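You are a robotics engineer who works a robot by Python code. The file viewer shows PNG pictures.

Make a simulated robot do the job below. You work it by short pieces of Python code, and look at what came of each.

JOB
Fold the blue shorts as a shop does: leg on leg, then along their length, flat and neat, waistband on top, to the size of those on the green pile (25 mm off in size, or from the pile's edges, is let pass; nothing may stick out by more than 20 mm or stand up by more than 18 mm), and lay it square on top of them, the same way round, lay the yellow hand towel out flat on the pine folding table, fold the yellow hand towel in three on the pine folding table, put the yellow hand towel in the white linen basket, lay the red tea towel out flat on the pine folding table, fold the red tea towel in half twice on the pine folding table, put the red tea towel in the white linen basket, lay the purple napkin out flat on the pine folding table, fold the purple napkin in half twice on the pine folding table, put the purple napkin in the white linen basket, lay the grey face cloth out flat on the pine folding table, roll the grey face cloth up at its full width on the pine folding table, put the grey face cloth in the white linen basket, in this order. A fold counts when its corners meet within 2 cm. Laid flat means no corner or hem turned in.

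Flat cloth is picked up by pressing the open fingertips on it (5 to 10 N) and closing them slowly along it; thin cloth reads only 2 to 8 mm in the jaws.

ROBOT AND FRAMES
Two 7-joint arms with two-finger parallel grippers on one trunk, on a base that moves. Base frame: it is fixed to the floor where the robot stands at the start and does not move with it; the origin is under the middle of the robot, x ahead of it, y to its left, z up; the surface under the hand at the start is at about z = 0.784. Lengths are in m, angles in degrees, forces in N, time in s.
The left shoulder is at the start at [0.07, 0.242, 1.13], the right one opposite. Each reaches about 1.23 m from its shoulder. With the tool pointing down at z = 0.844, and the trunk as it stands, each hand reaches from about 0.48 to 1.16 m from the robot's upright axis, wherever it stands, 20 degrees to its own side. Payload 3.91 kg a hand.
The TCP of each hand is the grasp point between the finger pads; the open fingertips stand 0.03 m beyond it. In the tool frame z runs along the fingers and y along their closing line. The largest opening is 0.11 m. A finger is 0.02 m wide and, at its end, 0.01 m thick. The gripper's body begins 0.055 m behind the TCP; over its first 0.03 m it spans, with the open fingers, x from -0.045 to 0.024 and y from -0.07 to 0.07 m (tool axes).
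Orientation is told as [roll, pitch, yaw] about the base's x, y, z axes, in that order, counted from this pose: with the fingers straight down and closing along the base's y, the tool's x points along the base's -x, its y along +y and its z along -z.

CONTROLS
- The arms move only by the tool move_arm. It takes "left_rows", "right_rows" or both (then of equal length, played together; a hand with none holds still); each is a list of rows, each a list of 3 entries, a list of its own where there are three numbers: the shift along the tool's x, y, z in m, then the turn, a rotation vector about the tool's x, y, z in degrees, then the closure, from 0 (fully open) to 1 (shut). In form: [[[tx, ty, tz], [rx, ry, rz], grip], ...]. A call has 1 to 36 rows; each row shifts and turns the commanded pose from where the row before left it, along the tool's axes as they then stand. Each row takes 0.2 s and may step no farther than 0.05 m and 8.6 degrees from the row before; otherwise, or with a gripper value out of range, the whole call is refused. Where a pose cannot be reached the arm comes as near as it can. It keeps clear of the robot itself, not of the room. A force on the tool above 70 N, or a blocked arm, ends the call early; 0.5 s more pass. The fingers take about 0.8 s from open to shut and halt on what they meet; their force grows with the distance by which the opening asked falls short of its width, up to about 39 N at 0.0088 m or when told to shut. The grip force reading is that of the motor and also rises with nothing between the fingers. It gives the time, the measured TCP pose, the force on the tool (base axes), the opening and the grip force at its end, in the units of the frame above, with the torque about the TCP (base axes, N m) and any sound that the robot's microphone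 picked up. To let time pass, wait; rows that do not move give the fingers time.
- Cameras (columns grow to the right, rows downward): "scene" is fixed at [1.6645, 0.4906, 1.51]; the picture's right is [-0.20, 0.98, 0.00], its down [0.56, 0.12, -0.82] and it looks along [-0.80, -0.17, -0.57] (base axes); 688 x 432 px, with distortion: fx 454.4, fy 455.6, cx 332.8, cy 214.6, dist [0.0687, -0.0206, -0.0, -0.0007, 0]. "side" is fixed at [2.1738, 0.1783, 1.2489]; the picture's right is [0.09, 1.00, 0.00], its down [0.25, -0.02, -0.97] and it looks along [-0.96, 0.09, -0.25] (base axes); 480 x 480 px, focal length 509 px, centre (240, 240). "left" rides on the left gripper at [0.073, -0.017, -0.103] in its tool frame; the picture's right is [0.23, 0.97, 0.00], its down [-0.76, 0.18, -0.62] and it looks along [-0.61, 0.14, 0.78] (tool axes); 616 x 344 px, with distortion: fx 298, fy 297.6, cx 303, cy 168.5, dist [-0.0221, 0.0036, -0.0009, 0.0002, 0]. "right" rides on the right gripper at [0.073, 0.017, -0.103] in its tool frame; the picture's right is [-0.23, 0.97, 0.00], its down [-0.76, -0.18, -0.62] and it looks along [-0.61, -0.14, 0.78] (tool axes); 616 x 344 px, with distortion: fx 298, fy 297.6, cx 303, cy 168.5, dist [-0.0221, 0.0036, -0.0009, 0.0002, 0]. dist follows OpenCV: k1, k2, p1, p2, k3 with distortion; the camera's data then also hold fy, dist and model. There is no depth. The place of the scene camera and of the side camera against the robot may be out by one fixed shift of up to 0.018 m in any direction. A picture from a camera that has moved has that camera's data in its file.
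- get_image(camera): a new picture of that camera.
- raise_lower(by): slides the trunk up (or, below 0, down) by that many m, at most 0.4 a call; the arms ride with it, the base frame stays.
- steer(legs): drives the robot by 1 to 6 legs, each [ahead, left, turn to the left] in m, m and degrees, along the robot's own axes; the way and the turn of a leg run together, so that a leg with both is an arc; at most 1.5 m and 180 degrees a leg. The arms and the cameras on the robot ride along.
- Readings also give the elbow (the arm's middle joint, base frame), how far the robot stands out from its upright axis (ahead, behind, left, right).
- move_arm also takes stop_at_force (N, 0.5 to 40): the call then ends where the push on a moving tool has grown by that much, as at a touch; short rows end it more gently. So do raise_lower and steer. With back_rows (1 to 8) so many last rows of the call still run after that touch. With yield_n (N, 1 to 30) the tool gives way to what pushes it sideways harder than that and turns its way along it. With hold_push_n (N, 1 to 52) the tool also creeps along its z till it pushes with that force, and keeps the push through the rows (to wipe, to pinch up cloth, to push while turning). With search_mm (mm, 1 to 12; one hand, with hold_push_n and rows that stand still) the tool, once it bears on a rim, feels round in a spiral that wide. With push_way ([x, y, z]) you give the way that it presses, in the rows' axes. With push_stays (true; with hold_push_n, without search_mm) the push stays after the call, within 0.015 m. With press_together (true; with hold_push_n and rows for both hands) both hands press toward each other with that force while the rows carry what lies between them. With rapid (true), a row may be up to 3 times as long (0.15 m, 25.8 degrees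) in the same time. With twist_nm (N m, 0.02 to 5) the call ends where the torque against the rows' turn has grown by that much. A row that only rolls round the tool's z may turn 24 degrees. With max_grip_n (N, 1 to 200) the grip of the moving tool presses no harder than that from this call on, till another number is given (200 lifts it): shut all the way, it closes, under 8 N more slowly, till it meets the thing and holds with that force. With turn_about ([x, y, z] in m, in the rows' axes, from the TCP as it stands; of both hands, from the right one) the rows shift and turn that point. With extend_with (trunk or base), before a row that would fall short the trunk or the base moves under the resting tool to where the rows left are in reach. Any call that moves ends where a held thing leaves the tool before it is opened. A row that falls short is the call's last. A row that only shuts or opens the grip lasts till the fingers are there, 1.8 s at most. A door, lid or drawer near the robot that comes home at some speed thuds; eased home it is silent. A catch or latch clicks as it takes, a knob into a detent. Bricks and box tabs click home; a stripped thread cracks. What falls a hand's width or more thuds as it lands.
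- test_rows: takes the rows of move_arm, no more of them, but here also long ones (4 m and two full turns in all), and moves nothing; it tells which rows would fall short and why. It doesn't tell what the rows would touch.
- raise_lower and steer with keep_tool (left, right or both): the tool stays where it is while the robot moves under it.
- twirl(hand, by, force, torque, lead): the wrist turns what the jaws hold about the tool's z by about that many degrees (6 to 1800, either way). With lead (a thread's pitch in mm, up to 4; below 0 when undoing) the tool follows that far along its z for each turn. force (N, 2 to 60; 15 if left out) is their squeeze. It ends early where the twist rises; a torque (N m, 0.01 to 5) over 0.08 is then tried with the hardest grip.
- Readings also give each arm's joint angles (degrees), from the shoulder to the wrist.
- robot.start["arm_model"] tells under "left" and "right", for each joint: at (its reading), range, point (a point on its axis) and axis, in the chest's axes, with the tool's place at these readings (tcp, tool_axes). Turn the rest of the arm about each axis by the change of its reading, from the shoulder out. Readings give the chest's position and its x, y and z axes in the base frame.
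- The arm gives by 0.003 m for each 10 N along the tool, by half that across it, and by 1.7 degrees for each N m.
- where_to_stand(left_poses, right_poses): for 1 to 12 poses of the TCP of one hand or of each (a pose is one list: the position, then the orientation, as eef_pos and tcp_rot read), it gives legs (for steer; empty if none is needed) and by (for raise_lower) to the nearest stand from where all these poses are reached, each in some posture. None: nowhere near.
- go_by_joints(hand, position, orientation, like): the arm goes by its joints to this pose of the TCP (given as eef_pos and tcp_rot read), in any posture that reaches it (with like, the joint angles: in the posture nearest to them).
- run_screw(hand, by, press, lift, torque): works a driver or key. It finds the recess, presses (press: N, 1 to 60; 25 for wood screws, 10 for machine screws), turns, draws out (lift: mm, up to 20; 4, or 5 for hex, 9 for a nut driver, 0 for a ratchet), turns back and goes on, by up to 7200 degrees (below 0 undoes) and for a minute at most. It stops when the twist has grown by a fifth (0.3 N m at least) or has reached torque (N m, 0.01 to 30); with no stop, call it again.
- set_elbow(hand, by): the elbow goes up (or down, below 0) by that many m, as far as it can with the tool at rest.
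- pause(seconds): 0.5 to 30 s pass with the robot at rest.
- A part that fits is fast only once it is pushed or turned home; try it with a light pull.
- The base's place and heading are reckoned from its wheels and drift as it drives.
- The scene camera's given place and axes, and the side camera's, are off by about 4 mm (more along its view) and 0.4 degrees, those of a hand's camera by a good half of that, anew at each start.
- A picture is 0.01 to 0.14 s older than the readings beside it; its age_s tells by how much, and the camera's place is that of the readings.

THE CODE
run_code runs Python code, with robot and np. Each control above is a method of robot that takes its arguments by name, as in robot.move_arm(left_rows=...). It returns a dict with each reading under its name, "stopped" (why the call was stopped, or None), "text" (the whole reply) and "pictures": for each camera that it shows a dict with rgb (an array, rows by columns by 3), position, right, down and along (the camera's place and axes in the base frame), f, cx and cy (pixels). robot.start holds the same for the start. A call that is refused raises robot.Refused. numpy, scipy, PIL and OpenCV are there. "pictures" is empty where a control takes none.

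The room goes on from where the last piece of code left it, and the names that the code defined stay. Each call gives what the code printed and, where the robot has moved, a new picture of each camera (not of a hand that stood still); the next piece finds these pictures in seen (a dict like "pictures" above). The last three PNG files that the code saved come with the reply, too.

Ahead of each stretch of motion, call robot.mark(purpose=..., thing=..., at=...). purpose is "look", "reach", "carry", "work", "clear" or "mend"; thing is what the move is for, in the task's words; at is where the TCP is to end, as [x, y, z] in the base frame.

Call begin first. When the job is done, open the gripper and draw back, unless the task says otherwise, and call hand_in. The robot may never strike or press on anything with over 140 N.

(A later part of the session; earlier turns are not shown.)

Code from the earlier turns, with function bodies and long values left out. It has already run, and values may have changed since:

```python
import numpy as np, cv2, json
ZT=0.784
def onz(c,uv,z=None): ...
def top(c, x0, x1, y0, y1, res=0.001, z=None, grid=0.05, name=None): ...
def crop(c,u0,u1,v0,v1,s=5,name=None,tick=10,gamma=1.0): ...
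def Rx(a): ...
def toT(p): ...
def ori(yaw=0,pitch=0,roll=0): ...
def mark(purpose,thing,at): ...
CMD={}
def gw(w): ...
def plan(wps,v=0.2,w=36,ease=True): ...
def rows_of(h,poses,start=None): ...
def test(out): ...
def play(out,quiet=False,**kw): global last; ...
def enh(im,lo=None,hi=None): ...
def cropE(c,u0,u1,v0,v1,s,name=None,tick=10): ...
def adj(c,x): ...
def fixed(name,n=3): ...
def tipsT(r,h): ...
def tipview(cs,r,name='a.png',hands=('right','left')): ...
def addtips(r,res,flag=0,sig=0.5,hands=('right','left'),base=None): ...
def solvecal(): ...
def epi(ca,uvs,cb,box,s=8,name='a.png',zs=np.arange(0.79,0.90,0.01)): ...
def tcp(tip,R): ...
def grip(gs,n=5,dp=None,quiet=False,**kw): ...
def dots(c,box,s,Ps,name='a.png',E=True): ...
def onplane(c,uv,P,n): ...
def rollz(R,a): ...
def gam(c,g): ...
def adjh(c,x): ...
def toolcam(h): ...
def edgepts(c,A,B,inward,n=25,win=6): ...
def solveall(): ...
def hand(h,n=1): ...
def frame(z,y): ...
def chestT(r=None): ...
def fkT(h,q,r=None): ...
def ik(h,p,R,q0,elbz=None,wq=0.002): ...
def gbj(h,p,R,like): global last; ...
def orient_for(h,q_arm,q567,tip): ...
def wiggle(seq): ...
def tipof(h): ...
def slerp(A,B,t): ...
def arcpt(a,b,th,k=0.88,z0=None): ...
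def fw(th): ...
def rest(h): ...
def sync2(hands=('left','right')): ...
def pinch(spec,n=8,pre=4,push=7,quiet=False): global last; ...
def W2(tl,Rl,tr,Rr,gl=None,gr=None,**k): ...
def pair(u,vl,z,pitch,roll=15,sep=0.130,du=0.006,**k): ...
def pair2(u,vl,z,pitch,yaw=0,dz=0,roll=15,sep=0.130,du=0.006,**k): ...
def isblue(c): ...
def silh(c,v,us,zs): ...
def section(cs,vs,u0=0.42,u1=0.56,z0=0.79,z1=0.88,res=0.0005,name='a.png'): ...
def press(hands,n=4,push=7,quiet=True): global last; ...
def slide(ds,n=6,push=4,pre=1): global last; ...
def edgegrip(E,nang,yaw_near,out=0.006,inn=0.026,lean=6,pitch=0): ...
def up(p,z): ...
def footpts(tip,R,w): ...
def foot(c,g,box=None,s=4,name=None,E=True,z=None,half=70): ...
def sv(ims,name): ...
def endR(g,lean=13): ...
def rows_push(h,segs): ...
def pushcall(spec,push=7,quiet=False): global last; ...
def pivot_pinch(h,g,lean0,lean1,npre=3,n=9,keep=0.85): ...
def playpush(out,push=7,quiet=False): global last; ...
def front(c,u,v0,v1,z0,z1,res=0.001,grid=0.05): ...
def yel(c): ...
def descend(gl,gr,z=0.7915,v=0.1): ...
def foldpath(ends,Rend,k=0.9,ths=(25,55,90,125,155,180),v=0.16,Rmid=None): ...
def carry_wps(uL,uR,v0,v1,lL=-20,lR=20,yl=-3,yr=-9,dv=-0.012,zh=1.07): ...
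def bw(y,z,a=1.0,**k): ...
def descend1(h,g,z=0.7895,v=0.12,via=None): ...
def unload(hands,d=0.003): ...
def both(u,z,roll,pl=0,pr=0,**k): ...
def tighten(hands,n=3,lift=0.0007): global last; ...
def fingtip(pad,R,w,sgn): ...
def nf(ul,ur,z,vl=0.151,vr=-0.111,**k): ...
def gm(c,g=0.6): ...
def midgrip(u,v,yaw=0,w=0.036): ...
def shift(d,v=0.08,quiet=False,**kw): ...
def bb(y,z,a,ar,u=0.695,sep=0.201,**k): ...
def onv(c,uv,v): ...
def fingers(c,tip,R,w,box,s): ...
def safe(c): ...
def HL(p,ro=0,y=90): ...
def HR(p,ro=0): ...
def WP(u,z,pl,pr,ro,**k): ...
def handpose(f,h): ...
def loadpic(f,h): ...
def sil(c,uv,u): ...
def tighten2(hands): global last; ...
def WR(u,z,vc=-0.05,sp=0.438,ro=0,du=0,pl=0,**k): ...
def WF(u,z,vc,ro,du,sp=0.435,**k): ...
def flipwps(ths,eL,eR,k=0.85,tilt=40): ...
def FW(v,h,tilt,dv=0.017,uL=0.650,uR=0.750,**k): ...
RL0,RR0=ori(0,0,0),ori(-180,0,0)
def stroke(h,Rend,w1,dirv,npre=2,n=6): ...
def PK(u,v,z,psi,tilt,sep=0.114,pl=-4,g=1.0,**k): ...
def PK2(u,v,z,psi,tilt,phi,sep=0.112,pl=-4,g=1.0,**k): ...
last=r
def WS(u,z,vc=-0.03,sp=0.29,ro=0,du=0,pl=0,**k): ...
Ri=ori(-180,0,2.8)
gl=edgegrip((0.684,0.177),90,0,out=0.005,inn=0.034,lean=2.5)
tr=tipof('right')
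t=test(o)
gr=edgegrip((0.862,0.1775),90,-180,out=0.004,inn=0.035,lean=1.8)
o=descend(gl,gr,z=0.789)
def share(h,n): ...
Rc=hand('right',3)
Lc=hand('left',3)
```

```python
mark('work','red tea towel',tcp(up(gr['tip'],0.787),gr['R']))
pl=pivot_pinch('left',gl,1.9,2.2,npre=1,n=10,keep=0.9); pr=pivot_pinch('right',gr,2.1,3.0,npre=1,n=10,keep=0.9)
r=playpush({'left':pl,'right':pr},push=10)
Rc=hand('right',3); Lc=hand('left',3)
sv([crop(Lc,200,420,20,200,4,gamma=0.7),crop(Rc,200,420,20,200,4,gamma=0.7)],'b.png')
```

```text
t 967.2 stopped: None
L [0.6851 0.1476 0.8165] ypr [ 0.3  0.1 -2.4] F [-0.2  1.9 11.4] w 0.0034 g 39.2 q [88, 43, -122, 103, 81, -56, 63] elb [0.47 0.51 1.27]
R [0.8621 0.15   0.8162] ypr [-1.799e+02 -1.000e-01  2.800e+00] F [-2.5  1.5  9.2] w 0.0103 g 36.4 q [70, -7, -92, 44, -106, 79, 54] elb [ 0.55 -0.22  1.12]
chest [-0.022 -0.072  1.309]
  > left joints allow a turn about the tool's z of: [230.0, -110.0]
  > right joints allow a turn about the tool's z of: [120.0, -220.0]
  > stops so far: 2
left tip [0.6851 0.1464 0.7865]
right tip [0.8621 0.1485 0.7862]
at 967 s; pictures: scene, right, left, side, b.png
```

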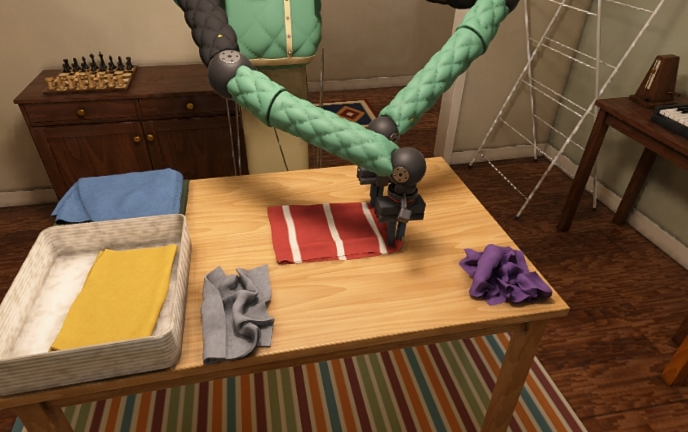

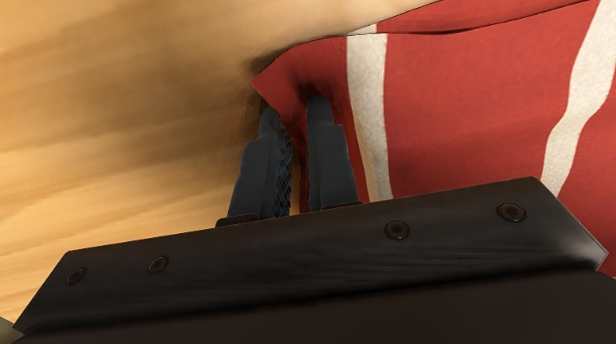

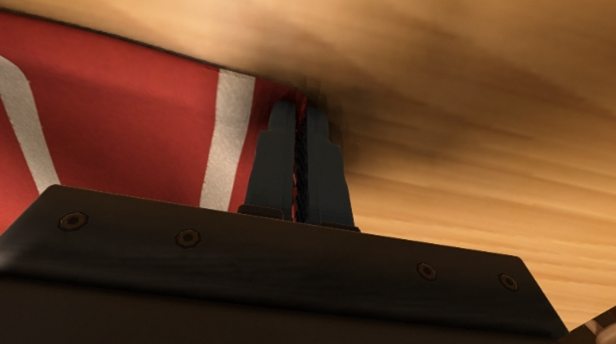

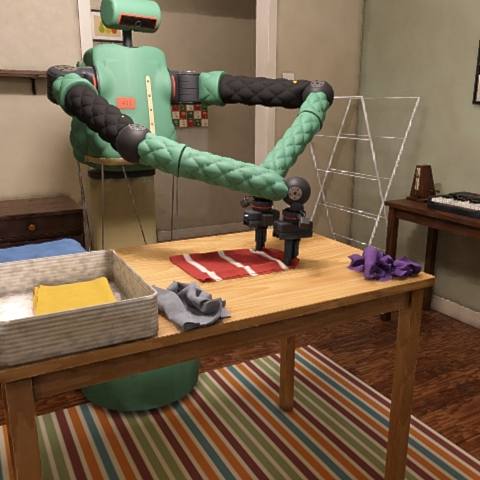

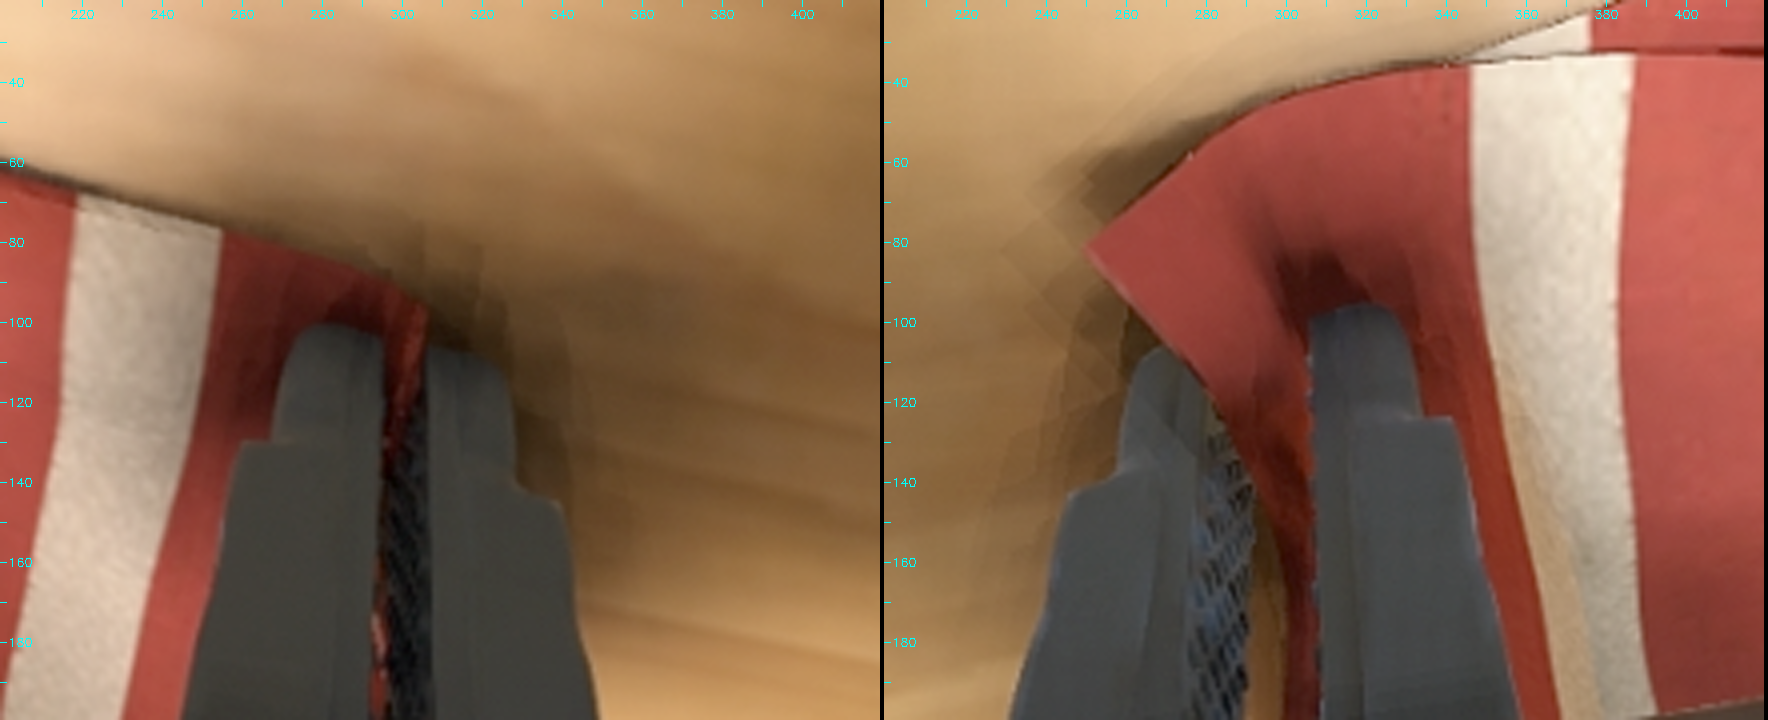

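```python
sync2()
def FV(v,h,tilt,uL=0.685,uR=0.862,dv=0.0,**k):
    return W2([uL,v+dv,ZT+h],ori(0,0,tilt),[uR,v,ZT+h],ori(-180,0,-tilt),1.0,1.0,**k)
mark('work','red tea towel',tcp([0.862,-0.122,0.80],ori(-180,0,-35)))
o=plan([FV(0.135,0.042,0,dv=-0.002)],v=0.07); play(o)
S=fixed('scene',5); Sd=fixed('side',5); Rc=hand('right',3); Lc=hand('left',3)
sv([crop(Lc,200,420,20,200,4,gamma=0.7),crop(Rc,200,420,20,200,4,gamma=0.7)],'b.png')
sv([crop(S,350,430,190,265,9,gamma=0.7),crop(Sd,250,320,225,280,9,gamma=0.7)],'c.png')
```

```text
t 968.8 stopped: None
L [0.6852 0.1321 0.852 ] ypr [-0.4  0.2 -0.1] F [-0.3 -1.  -0.2] w 0.0034 g 39.2 q [90, 42, -121, 105, 82, -60, 65] elb [0.48 0.5  1.29]
R [0.8632 0.1338 0.8503] ypr [179.9  -0.2   0.4] F [0.4 0.6 0.7] w 0.0101 g 35.6 q [72, -3, -90, 52, -105, 80, 56] elb [ 0.57 -0.25  1.14]
chest [-0.02  -0.074  1.309]
  > left joints allow a turn about the tool's z of: [230.0, -110.0]
  > right joints allow a turn about the tool's z of: [120.0, -230.0]
  > stops so far: 2
  ! off left [ 0.0002 -0.0009 -0.004 ] 0.5
  ! off right [ 0.0012 -0.0012 -0.0057] 0.5
at 969 s; pictures: scene, right, left, side, b.png, c.png
```

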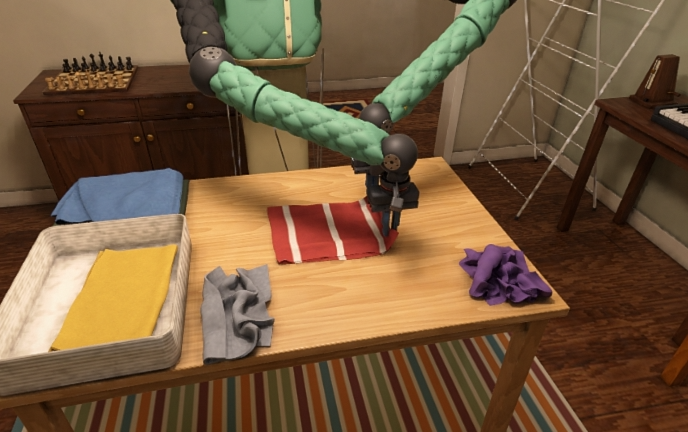

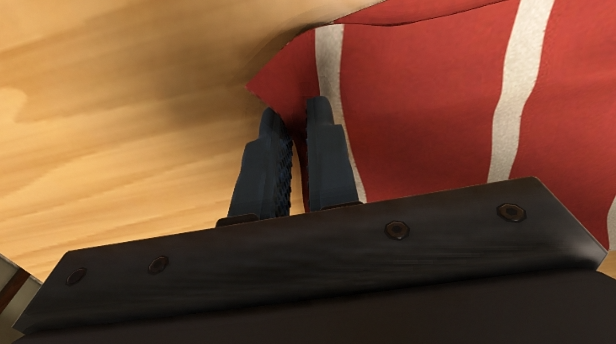

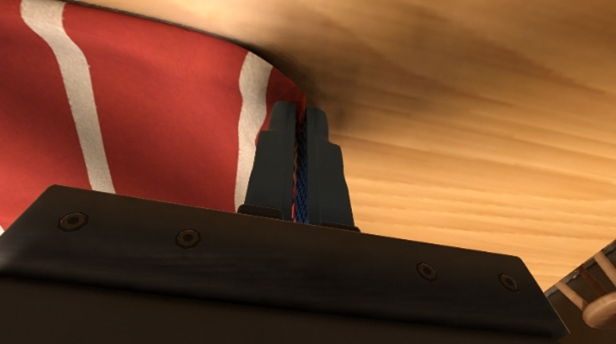

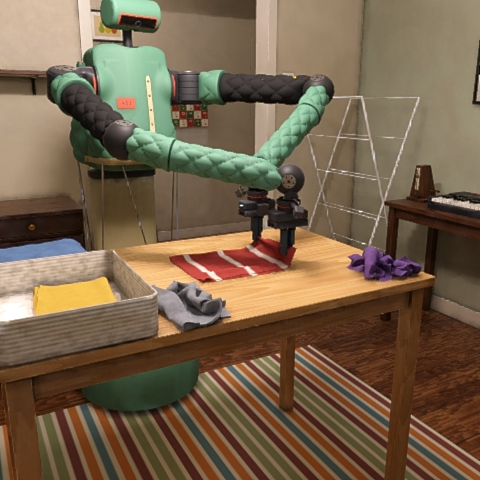

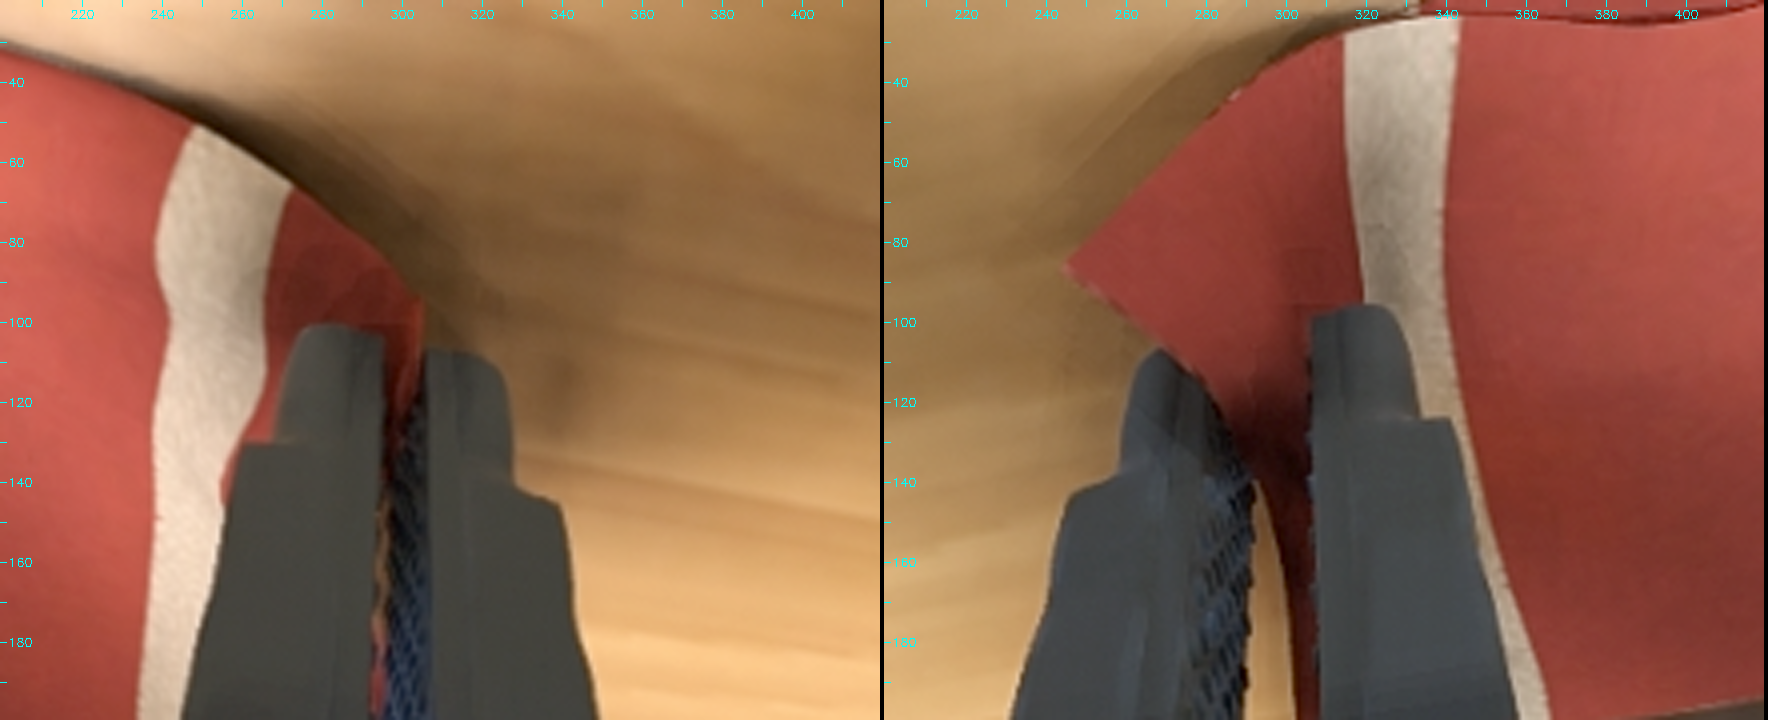

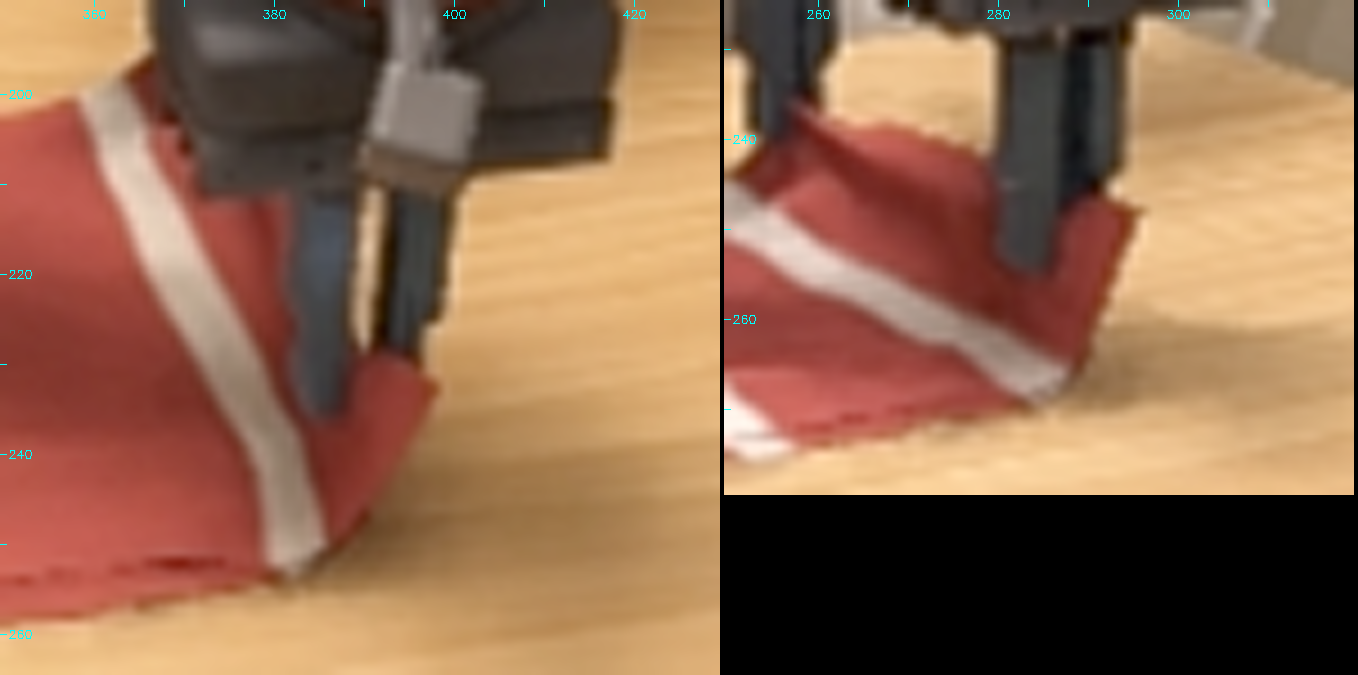

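```python
sync2()
o=plan([FV(0.085,0.105,3),FV(0.01,0.135,12),FV(-0.055,0.095,24),FV(-0.098,0.050,32),dict(FV(-0.112,0.030,35),v=0.06)],v=0.12)
t=test(o); print(t[:200]); play(o)
S=fixed('scene',5); Sd=fixed('side',5); Rc=hand('right',3); Lc=hand('left',3)
sv([crop(Lc,150,450,0,220,3,gamma=0.7),crop(Rc,150,450,0,220,3,gamma=0.7)],'b.png')
sv([crop(S,245,365,185,280,7,gamma=0.7),crop(Sd,155,275,225,295,7,gamma=0.7)],'c.png')
top(S,0.62,0.94,-0.20,0.08,res=0.0005,z=0.79,grid=0.02,name='a.png');
```

```text
every row is in reach
t 973.6 stopped: None
L [ 0.6853 -0.1286  0.8354] ypr [ 0.1  0.2 35.2] F [-0.1 -1.   0.3] w 0.0036 g 39.3 q [89, 3, -126, 85, 88, -89, 83] elb [0.59 0.16 1.28]
R [ 0.8603 -0.1289  0.8391] ypr [-180.     0.   -35.2] F [-0.6  0.  -0.6] w 0.0099 g 34.3 q [59, 29, -73, 75, -88, 62, 34] elb [ 0.48 -0.55  1.06]
chest [-0.02  -0.079  1.306]
  > left joints allow a turn about the tool's z of: [250.0, -90.0]
  > right joints allow a turn about the tool's z of: [140.0, -200.0]
  > stops so far: 2
  ! off left [ 0.0003  0.0006 -0.0032] 0.3
at 974 s; pictures: scene, right, left, side, b.png, c.png, a.png
```

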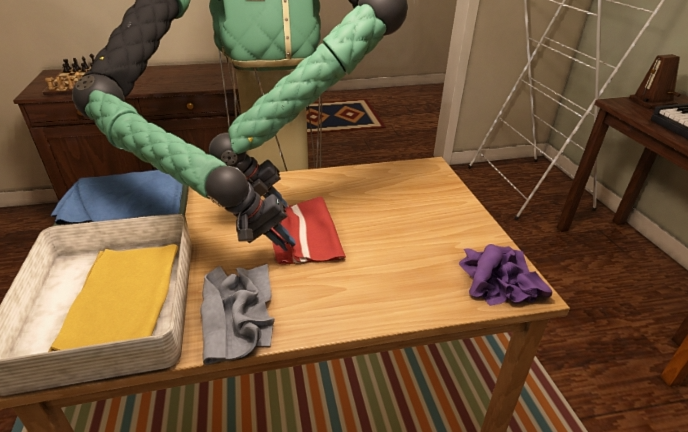

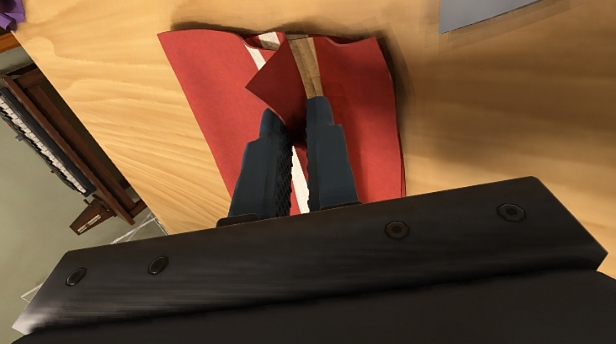

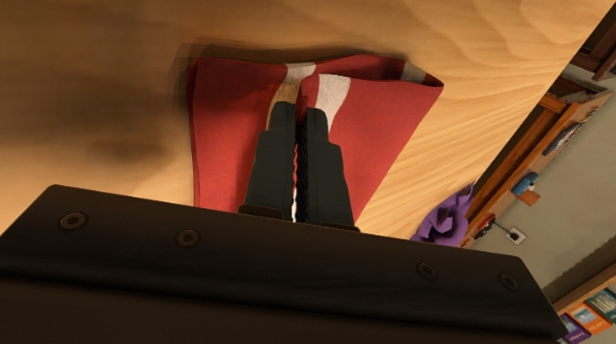

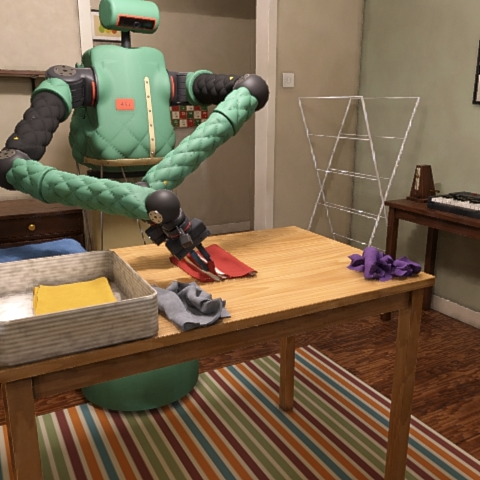

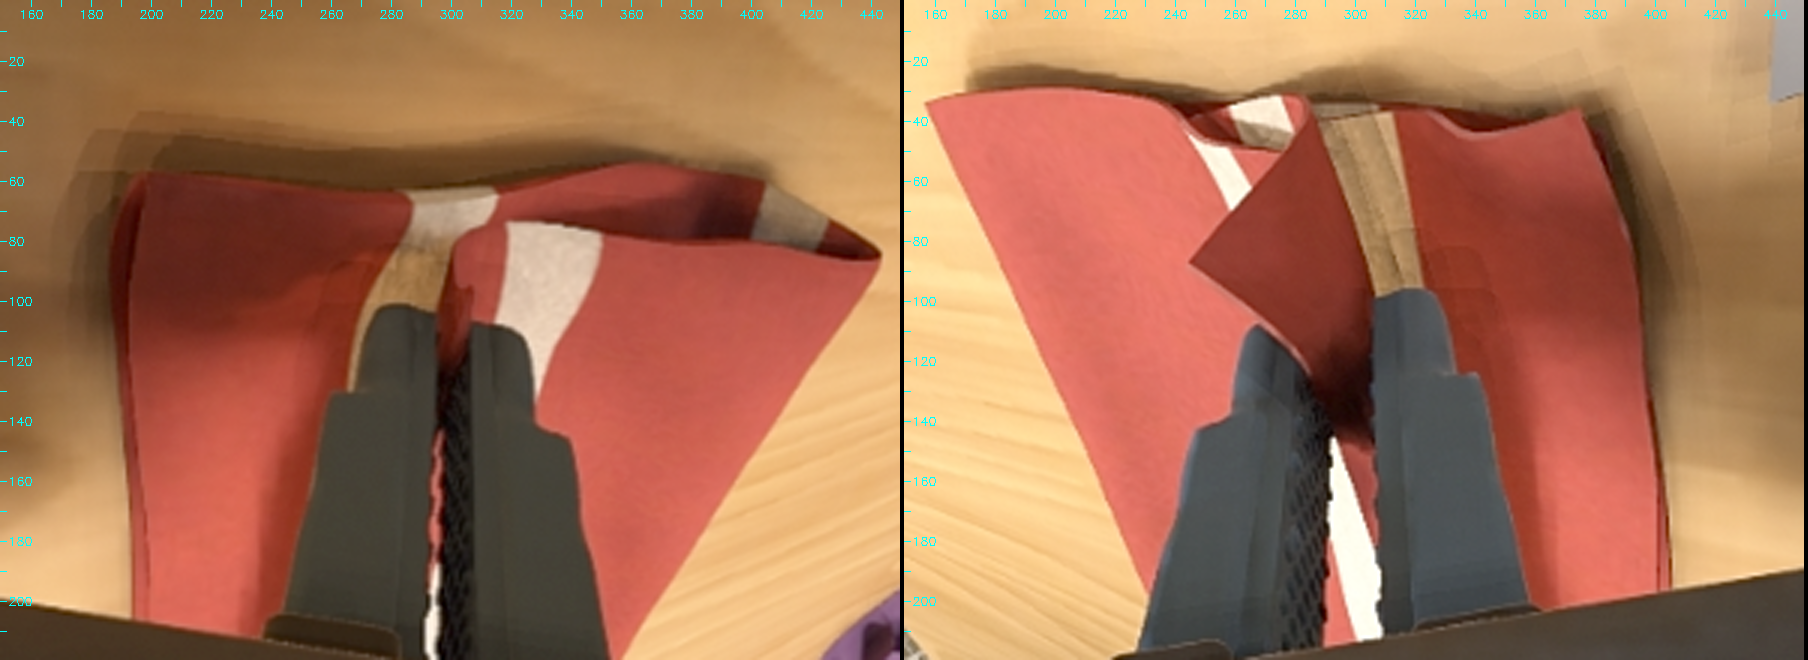

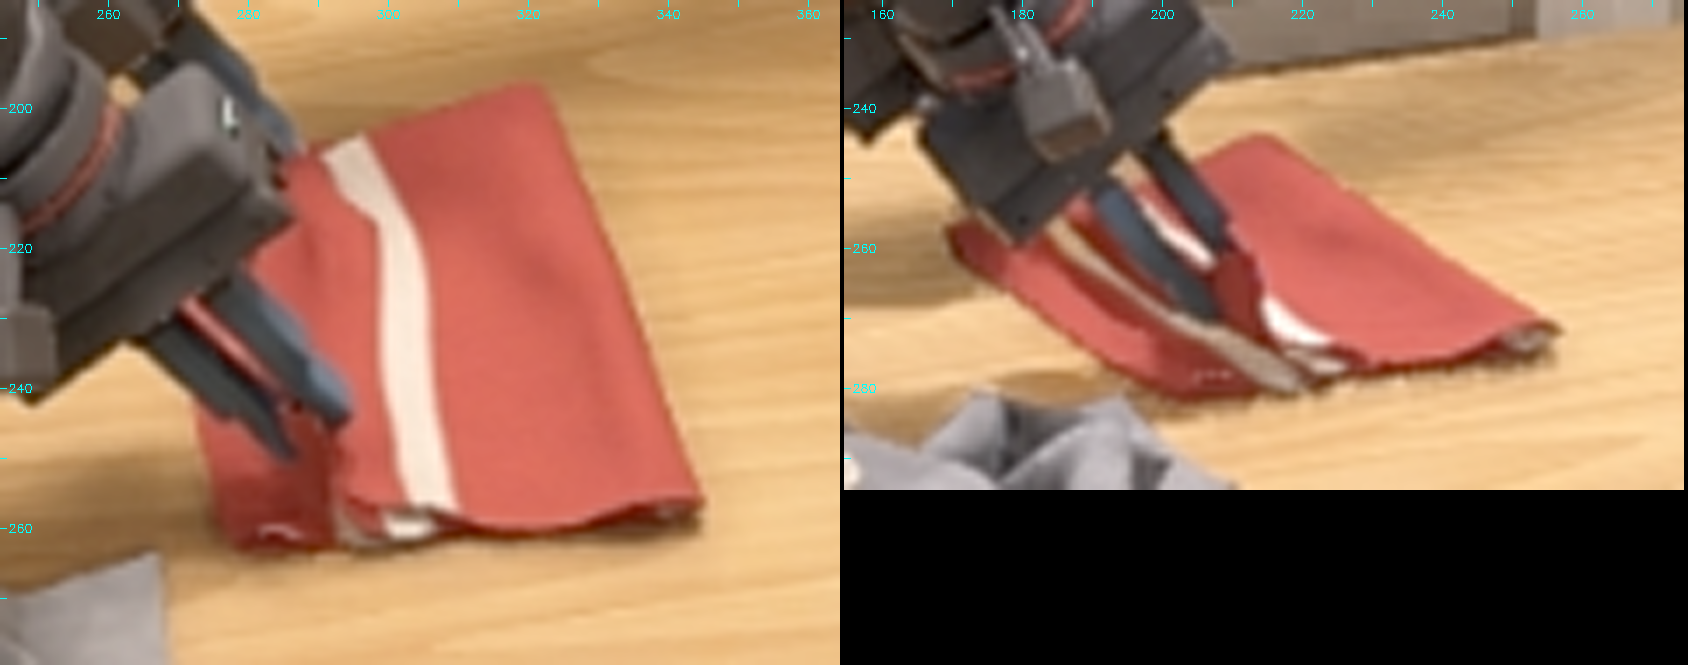

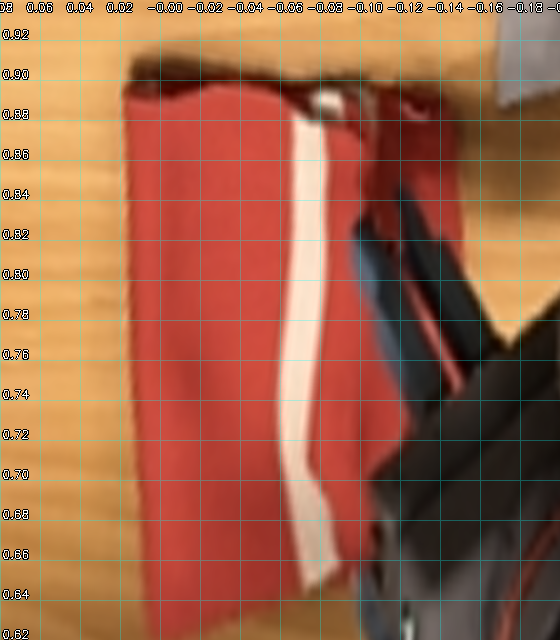

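```python
print(onz(Lc,np.array([[198,57],[188,90]]),0.79),onz(Rc,np.array([[375,36]]),0.792))
sync2()
def FV2(vL,vR,h,tilt,g,**k):
    return W2([0.685,vL,ZT+h],ori(0,0,tilt),[0.860,vR,ZT+h],ori(-180,0,-tilt),g,g,**k)
w=0.026; c35,s35=np.cos(np.radians(35)),np.sin(np.radians(35))
mark('work','red tea towel',tcp([0.860,-0.165,0.795],ori(-180,0,-6)))
o=plan([FV2(-0.127,-0.123,0.017,35,1.0,v=0.04),FV2(-0.127+0.011*c35,-0.123+0.008*c35,0.017+0.010*s35,35,gw(w),n=4),
        FV2(-0.145,-0.142,0.014,14,gw(w),v=0.05),FV2(-0.170,-0.167,0.0105,5,gw(w),v=0.05),FV2(-0.172,-0.168,0.055,0,gw(w),v=0.1)],v=0.08)
t=test(o); print(t[:200]); play(o)
S=fixed('scene',5); Sd=fixed('side',5); Rc=hand('right',3); Lc=hand('left',3)
sv([enh(top(Rc,0.78,0.92,-0.19,-0.04,res=0.00025,z=0.79,grid=0.02)),enh(top(Lc,0.63,0.77,-0.19,-0.04,res=0.00025,z=0.79,grid=0.02))],'b.png')
sv([crop(S,245,365,185,280,7,gamma=0.7),crop(Sd,155,275,225,295,7,gamma=0.7)],'c.png')
```

```text
[[ 0.66003843 -0.1536939   0.79      ]
 [ 0.67481211 -0.15786976  0.79      ]] [ 0.89194122 -0.14641686  0.792     ]
every row is in reach
t 977.2 stopped: None
L [ 0.6859 -0.1716  0.8686] ypr [0.1 0.1 0.1] F [ 0.   0.3 -0.1] w 0.0259 g 0.1 q [88, 15, -114, 94, 86, -65, 81] elb [0.58 0.27 1.27]
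R [ 0.86   -0.1676  0.8681] ypr [179.8   0.    0. ] F [ 0.1 -0.3  0.4] w 0.0253 g 0.0 q [71, 27, -87, 77, -105, 81, 52] elb [ 0.53 -0.53  1.14]
chest [-0.02  -0.078  1.305]
  > left joints allow a turn about the tool's z of: [250.0, -90.0]
  > right joints allow a turn about the tool's z of: [120.0, -220.0]
  > stops so far: 2
at 977 s; pictures: scene, right, left, side, b.png, c.png
```

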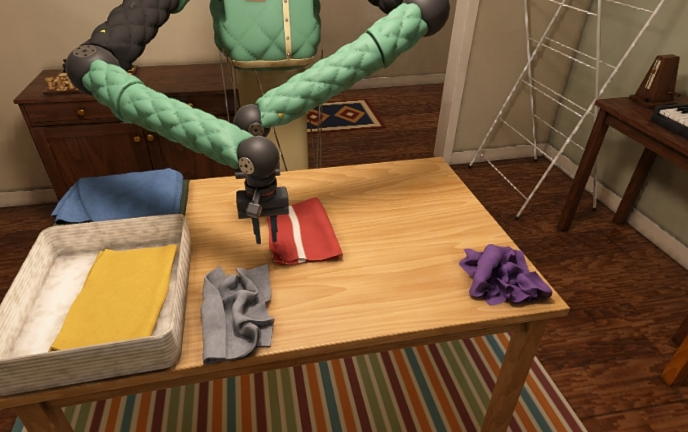

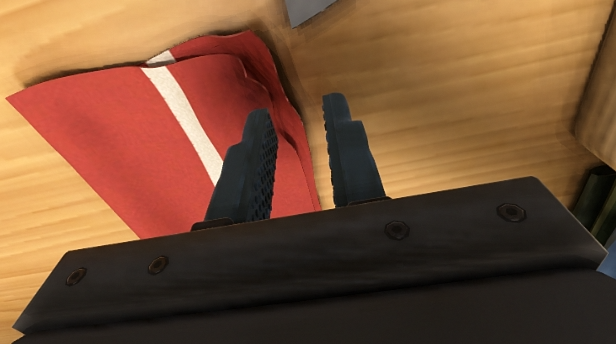

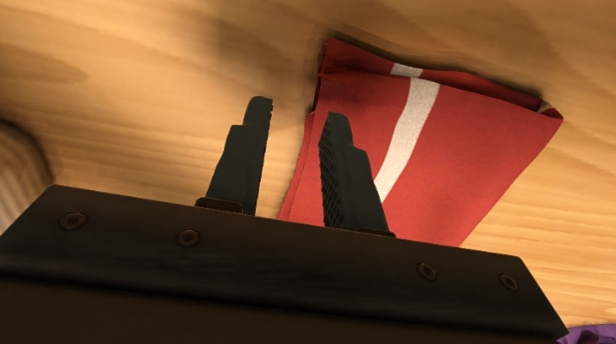

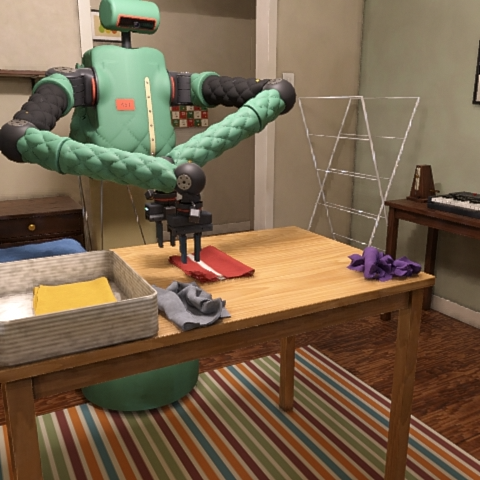

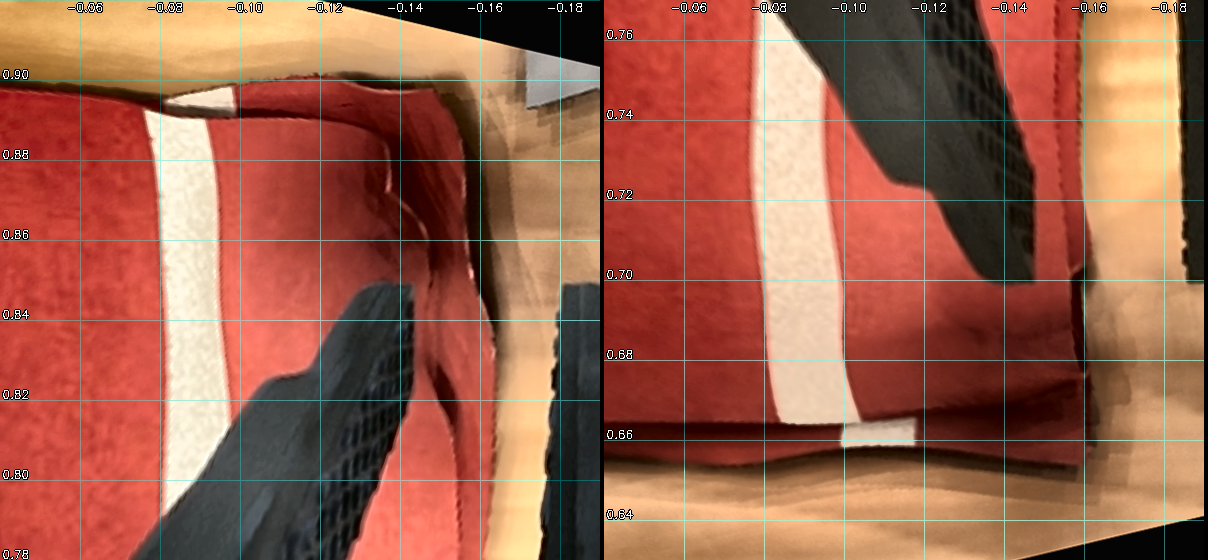

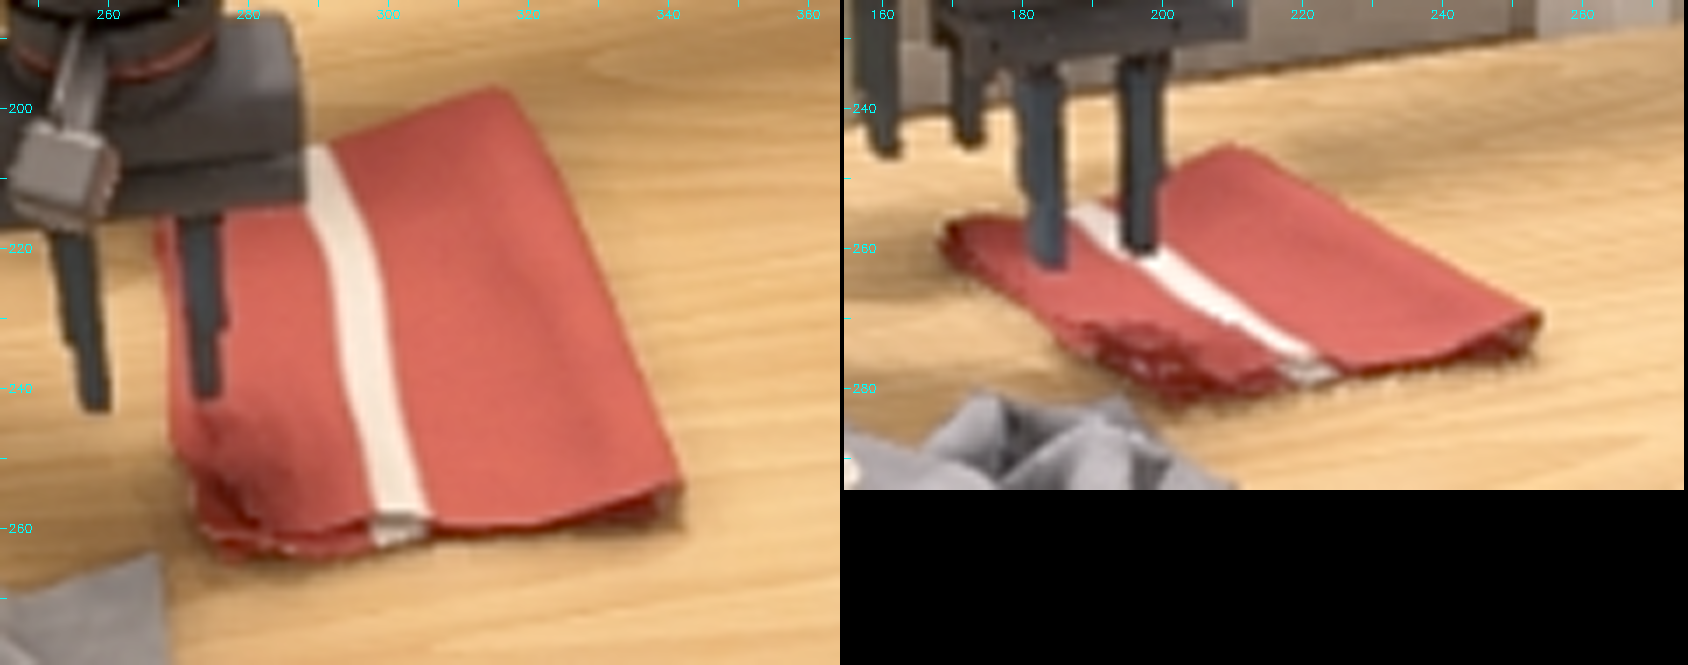

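```python
sync2()
gl=edgegrip((0.656,-0.024),180,-90,out=0.008,inn=0.036,lean=5,pitch=-3)
print(gl['yaw'],gl['sg'])
Ri=ori(-184,0,2.8)
mark('work','red tea towel',tcp([0.875,-0.13,0.79],Ri))
o=plan([W2([0.68,-0.09,0.85],ori(-40,0,0),[0.872,-0.115,0.835],Ri,gw(gl['w']),1.0),
        W2(up(gl['tip'],0.845),gl['R'],[0.876,-0.104,0.812],Ri,None,1.0),W2(up(gl['tip'],0.84),gl['R'],[0.876,-0.104,0.7915],Ri,v=0.05)],v=0.15,w=45)
t=test(o); print(t[:200]); play(o,quiet=True)
press(['right'],n=3,push=6)
r=playpush({'right':stroke('right',Ri,0.046,[0,-1,0],npre=0,n=8)},push=6)
sync2()
Rc=hand('right',3); Lc=hand('left',3)
sv([crop(Rc,200,440,20,170,4,gamma=0.7),enh(top(Lc,0.62,0.74,-0.17,0.03,res=0.00025,z=0.795,grid=0.02))],'b.png')
```

```text
-90 1
every row is in reach
  ! off right [-0.0021  0.0013  0.001 ] 0.1
[('right', array([ 0.8739, -0.1028,  0.7888]), array([0.3, 1. , 4.9]))]
t 983.8 stopped: None
L [ 0.6678 -0.023   0.8699] ypr [-89.9  -3.1   5.2] F [ 0.9  0.7 -0.1] w 0.043 g 0.1 q [93, 29, -122, 108, 78, -56, -8] elb [0.54 0.4  1.31]
R [ 0.8722 -0.1228  0.8197] ypr [175.9   0.2   2.8] F [0.3 1.9 6.8] w 0.046 g 1.0 q [69, 20, -88, 70, -108, 80, 55] elb [ 0.54 -0.47  1.12]
chest [-0.021 -0.076  1.304]
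  > right joints allow a turn about the tool's z of: [120.0, -230.0]
  > stops so far: 2
right tip [ 0.8722 -0.1242  0.7897]
at 984 s; pictures: scene, right, left, side, b.png
```

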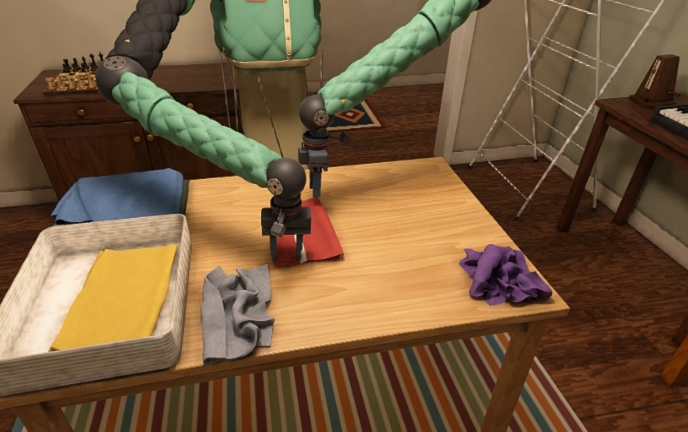

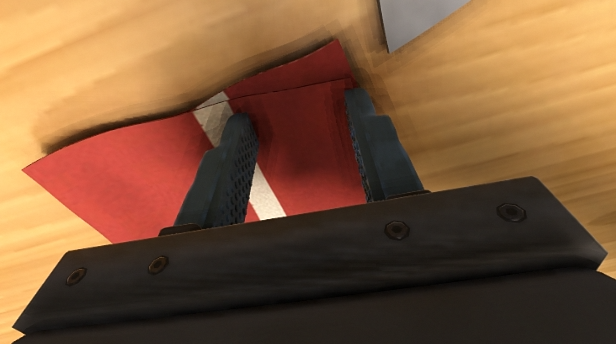

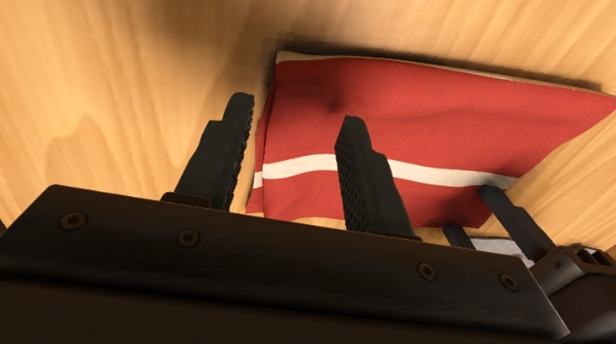

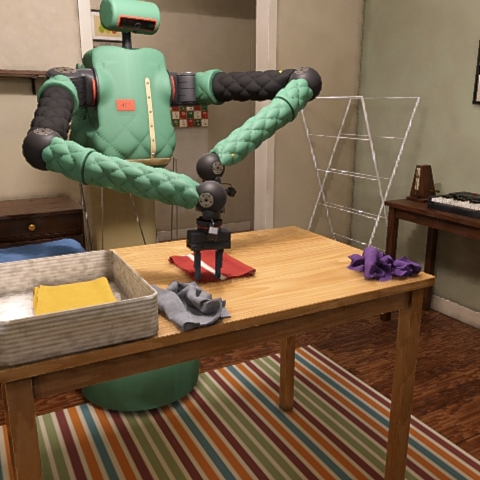

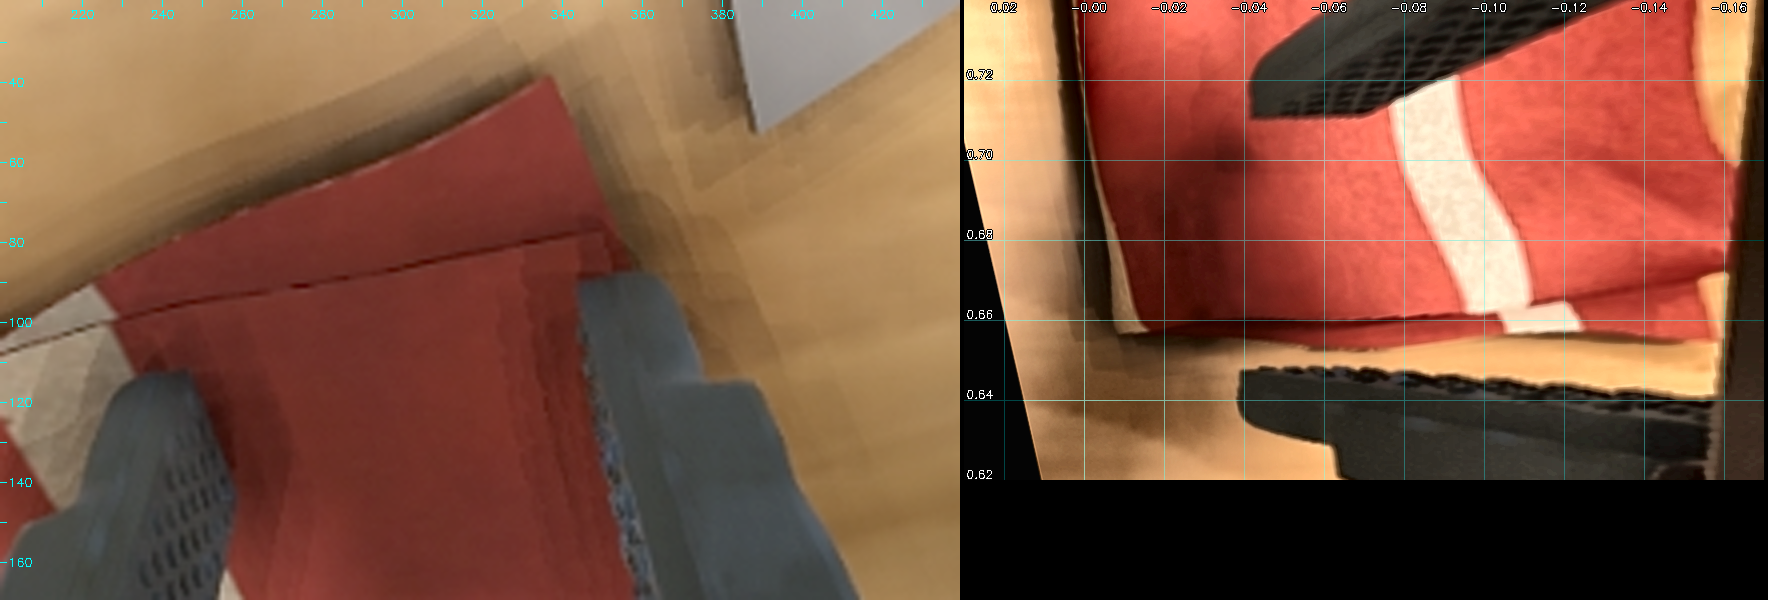

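```python
gl=edgegrip((0.655,-0.029),180,-90,out=0.008,inn=0.038,lean=5,pitch=-4)
gr=edgegrip((0.655,-0.138),180,-270,out=0.008,inn=0.042,lean=5,pitch=-4)
tr=tipof('right')
mark('reach','red tea towel',tcp(up(gr['tip'],0.79),gr['R']))
o=plan([{'right':(tcp(up(tr,0.825),Ri),Ri,None),'v':0.08}]); play(o,quiet=True)
Rc=hand('right',3); a=enh(top(Rc,0.84,0.93,-0.19,-0.08,res=0.0002,z=0.792,grid=0.02)); Rc0=Rc
o=plan([W2(up(gl['tip'],0.84),gl['R'],[0.78,-0.15,0.855],ori(-240,0,0),gw(gl['w']),gw(gr['w'])),W2(up(gl['tip'],0.835),gl['R'],up(gr['tip'],0.835),gr['R'])],v=0.16,w=45)
t=test(o); print(t[:200]); play(o)
S=fixed('scene',6); Sd=fixed('side',6); Rc=hand('right',3)
sv([a,enh(top(Rc,0.62,0.74,-0.18,0.0,res=0.00025,z=0.795,grid=0.02))],'b.png')
sv([crop(S,255,315,235,275,14,gamma=0.6),crop(Sd,175,235,260,290,14,gamma=0.6)],'c.png')
```

```text
! off right [-0.0005 -0.002  -0.0018] 0.4
every row is in reach
t 987.9 stopped: None
L [ 0.669  -0.0287  0.8645] ypr [-90.1  -3.8   5.1] F [-0.3 -0.4  0.1] w 0.0452 g 0.0 q [92, 29, -122, 106, 77, -55, -8] elb [0.54 0.4  1.31]
R [ 0.668  -0.1396  0.8643] ypr [90.4 -3.8 -4.7] F [ 0.6 -0.1  0.1] w 0.0498 g 0.0 q [59, 36, -80, 107, -119, 84, 159] elb [ 0.45 -0.61  1.08]
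chest [-0.02  -0.078  1.31 ]
  > left joints allow a turn about the tool's z of: [160.0, -190.0]
  > right joints allow a turn about the tool's z of: [40.0, -340.0]
  > stops so far: 2
at 988 s; pictures: scene, right, left, side, b.png, c.png
```

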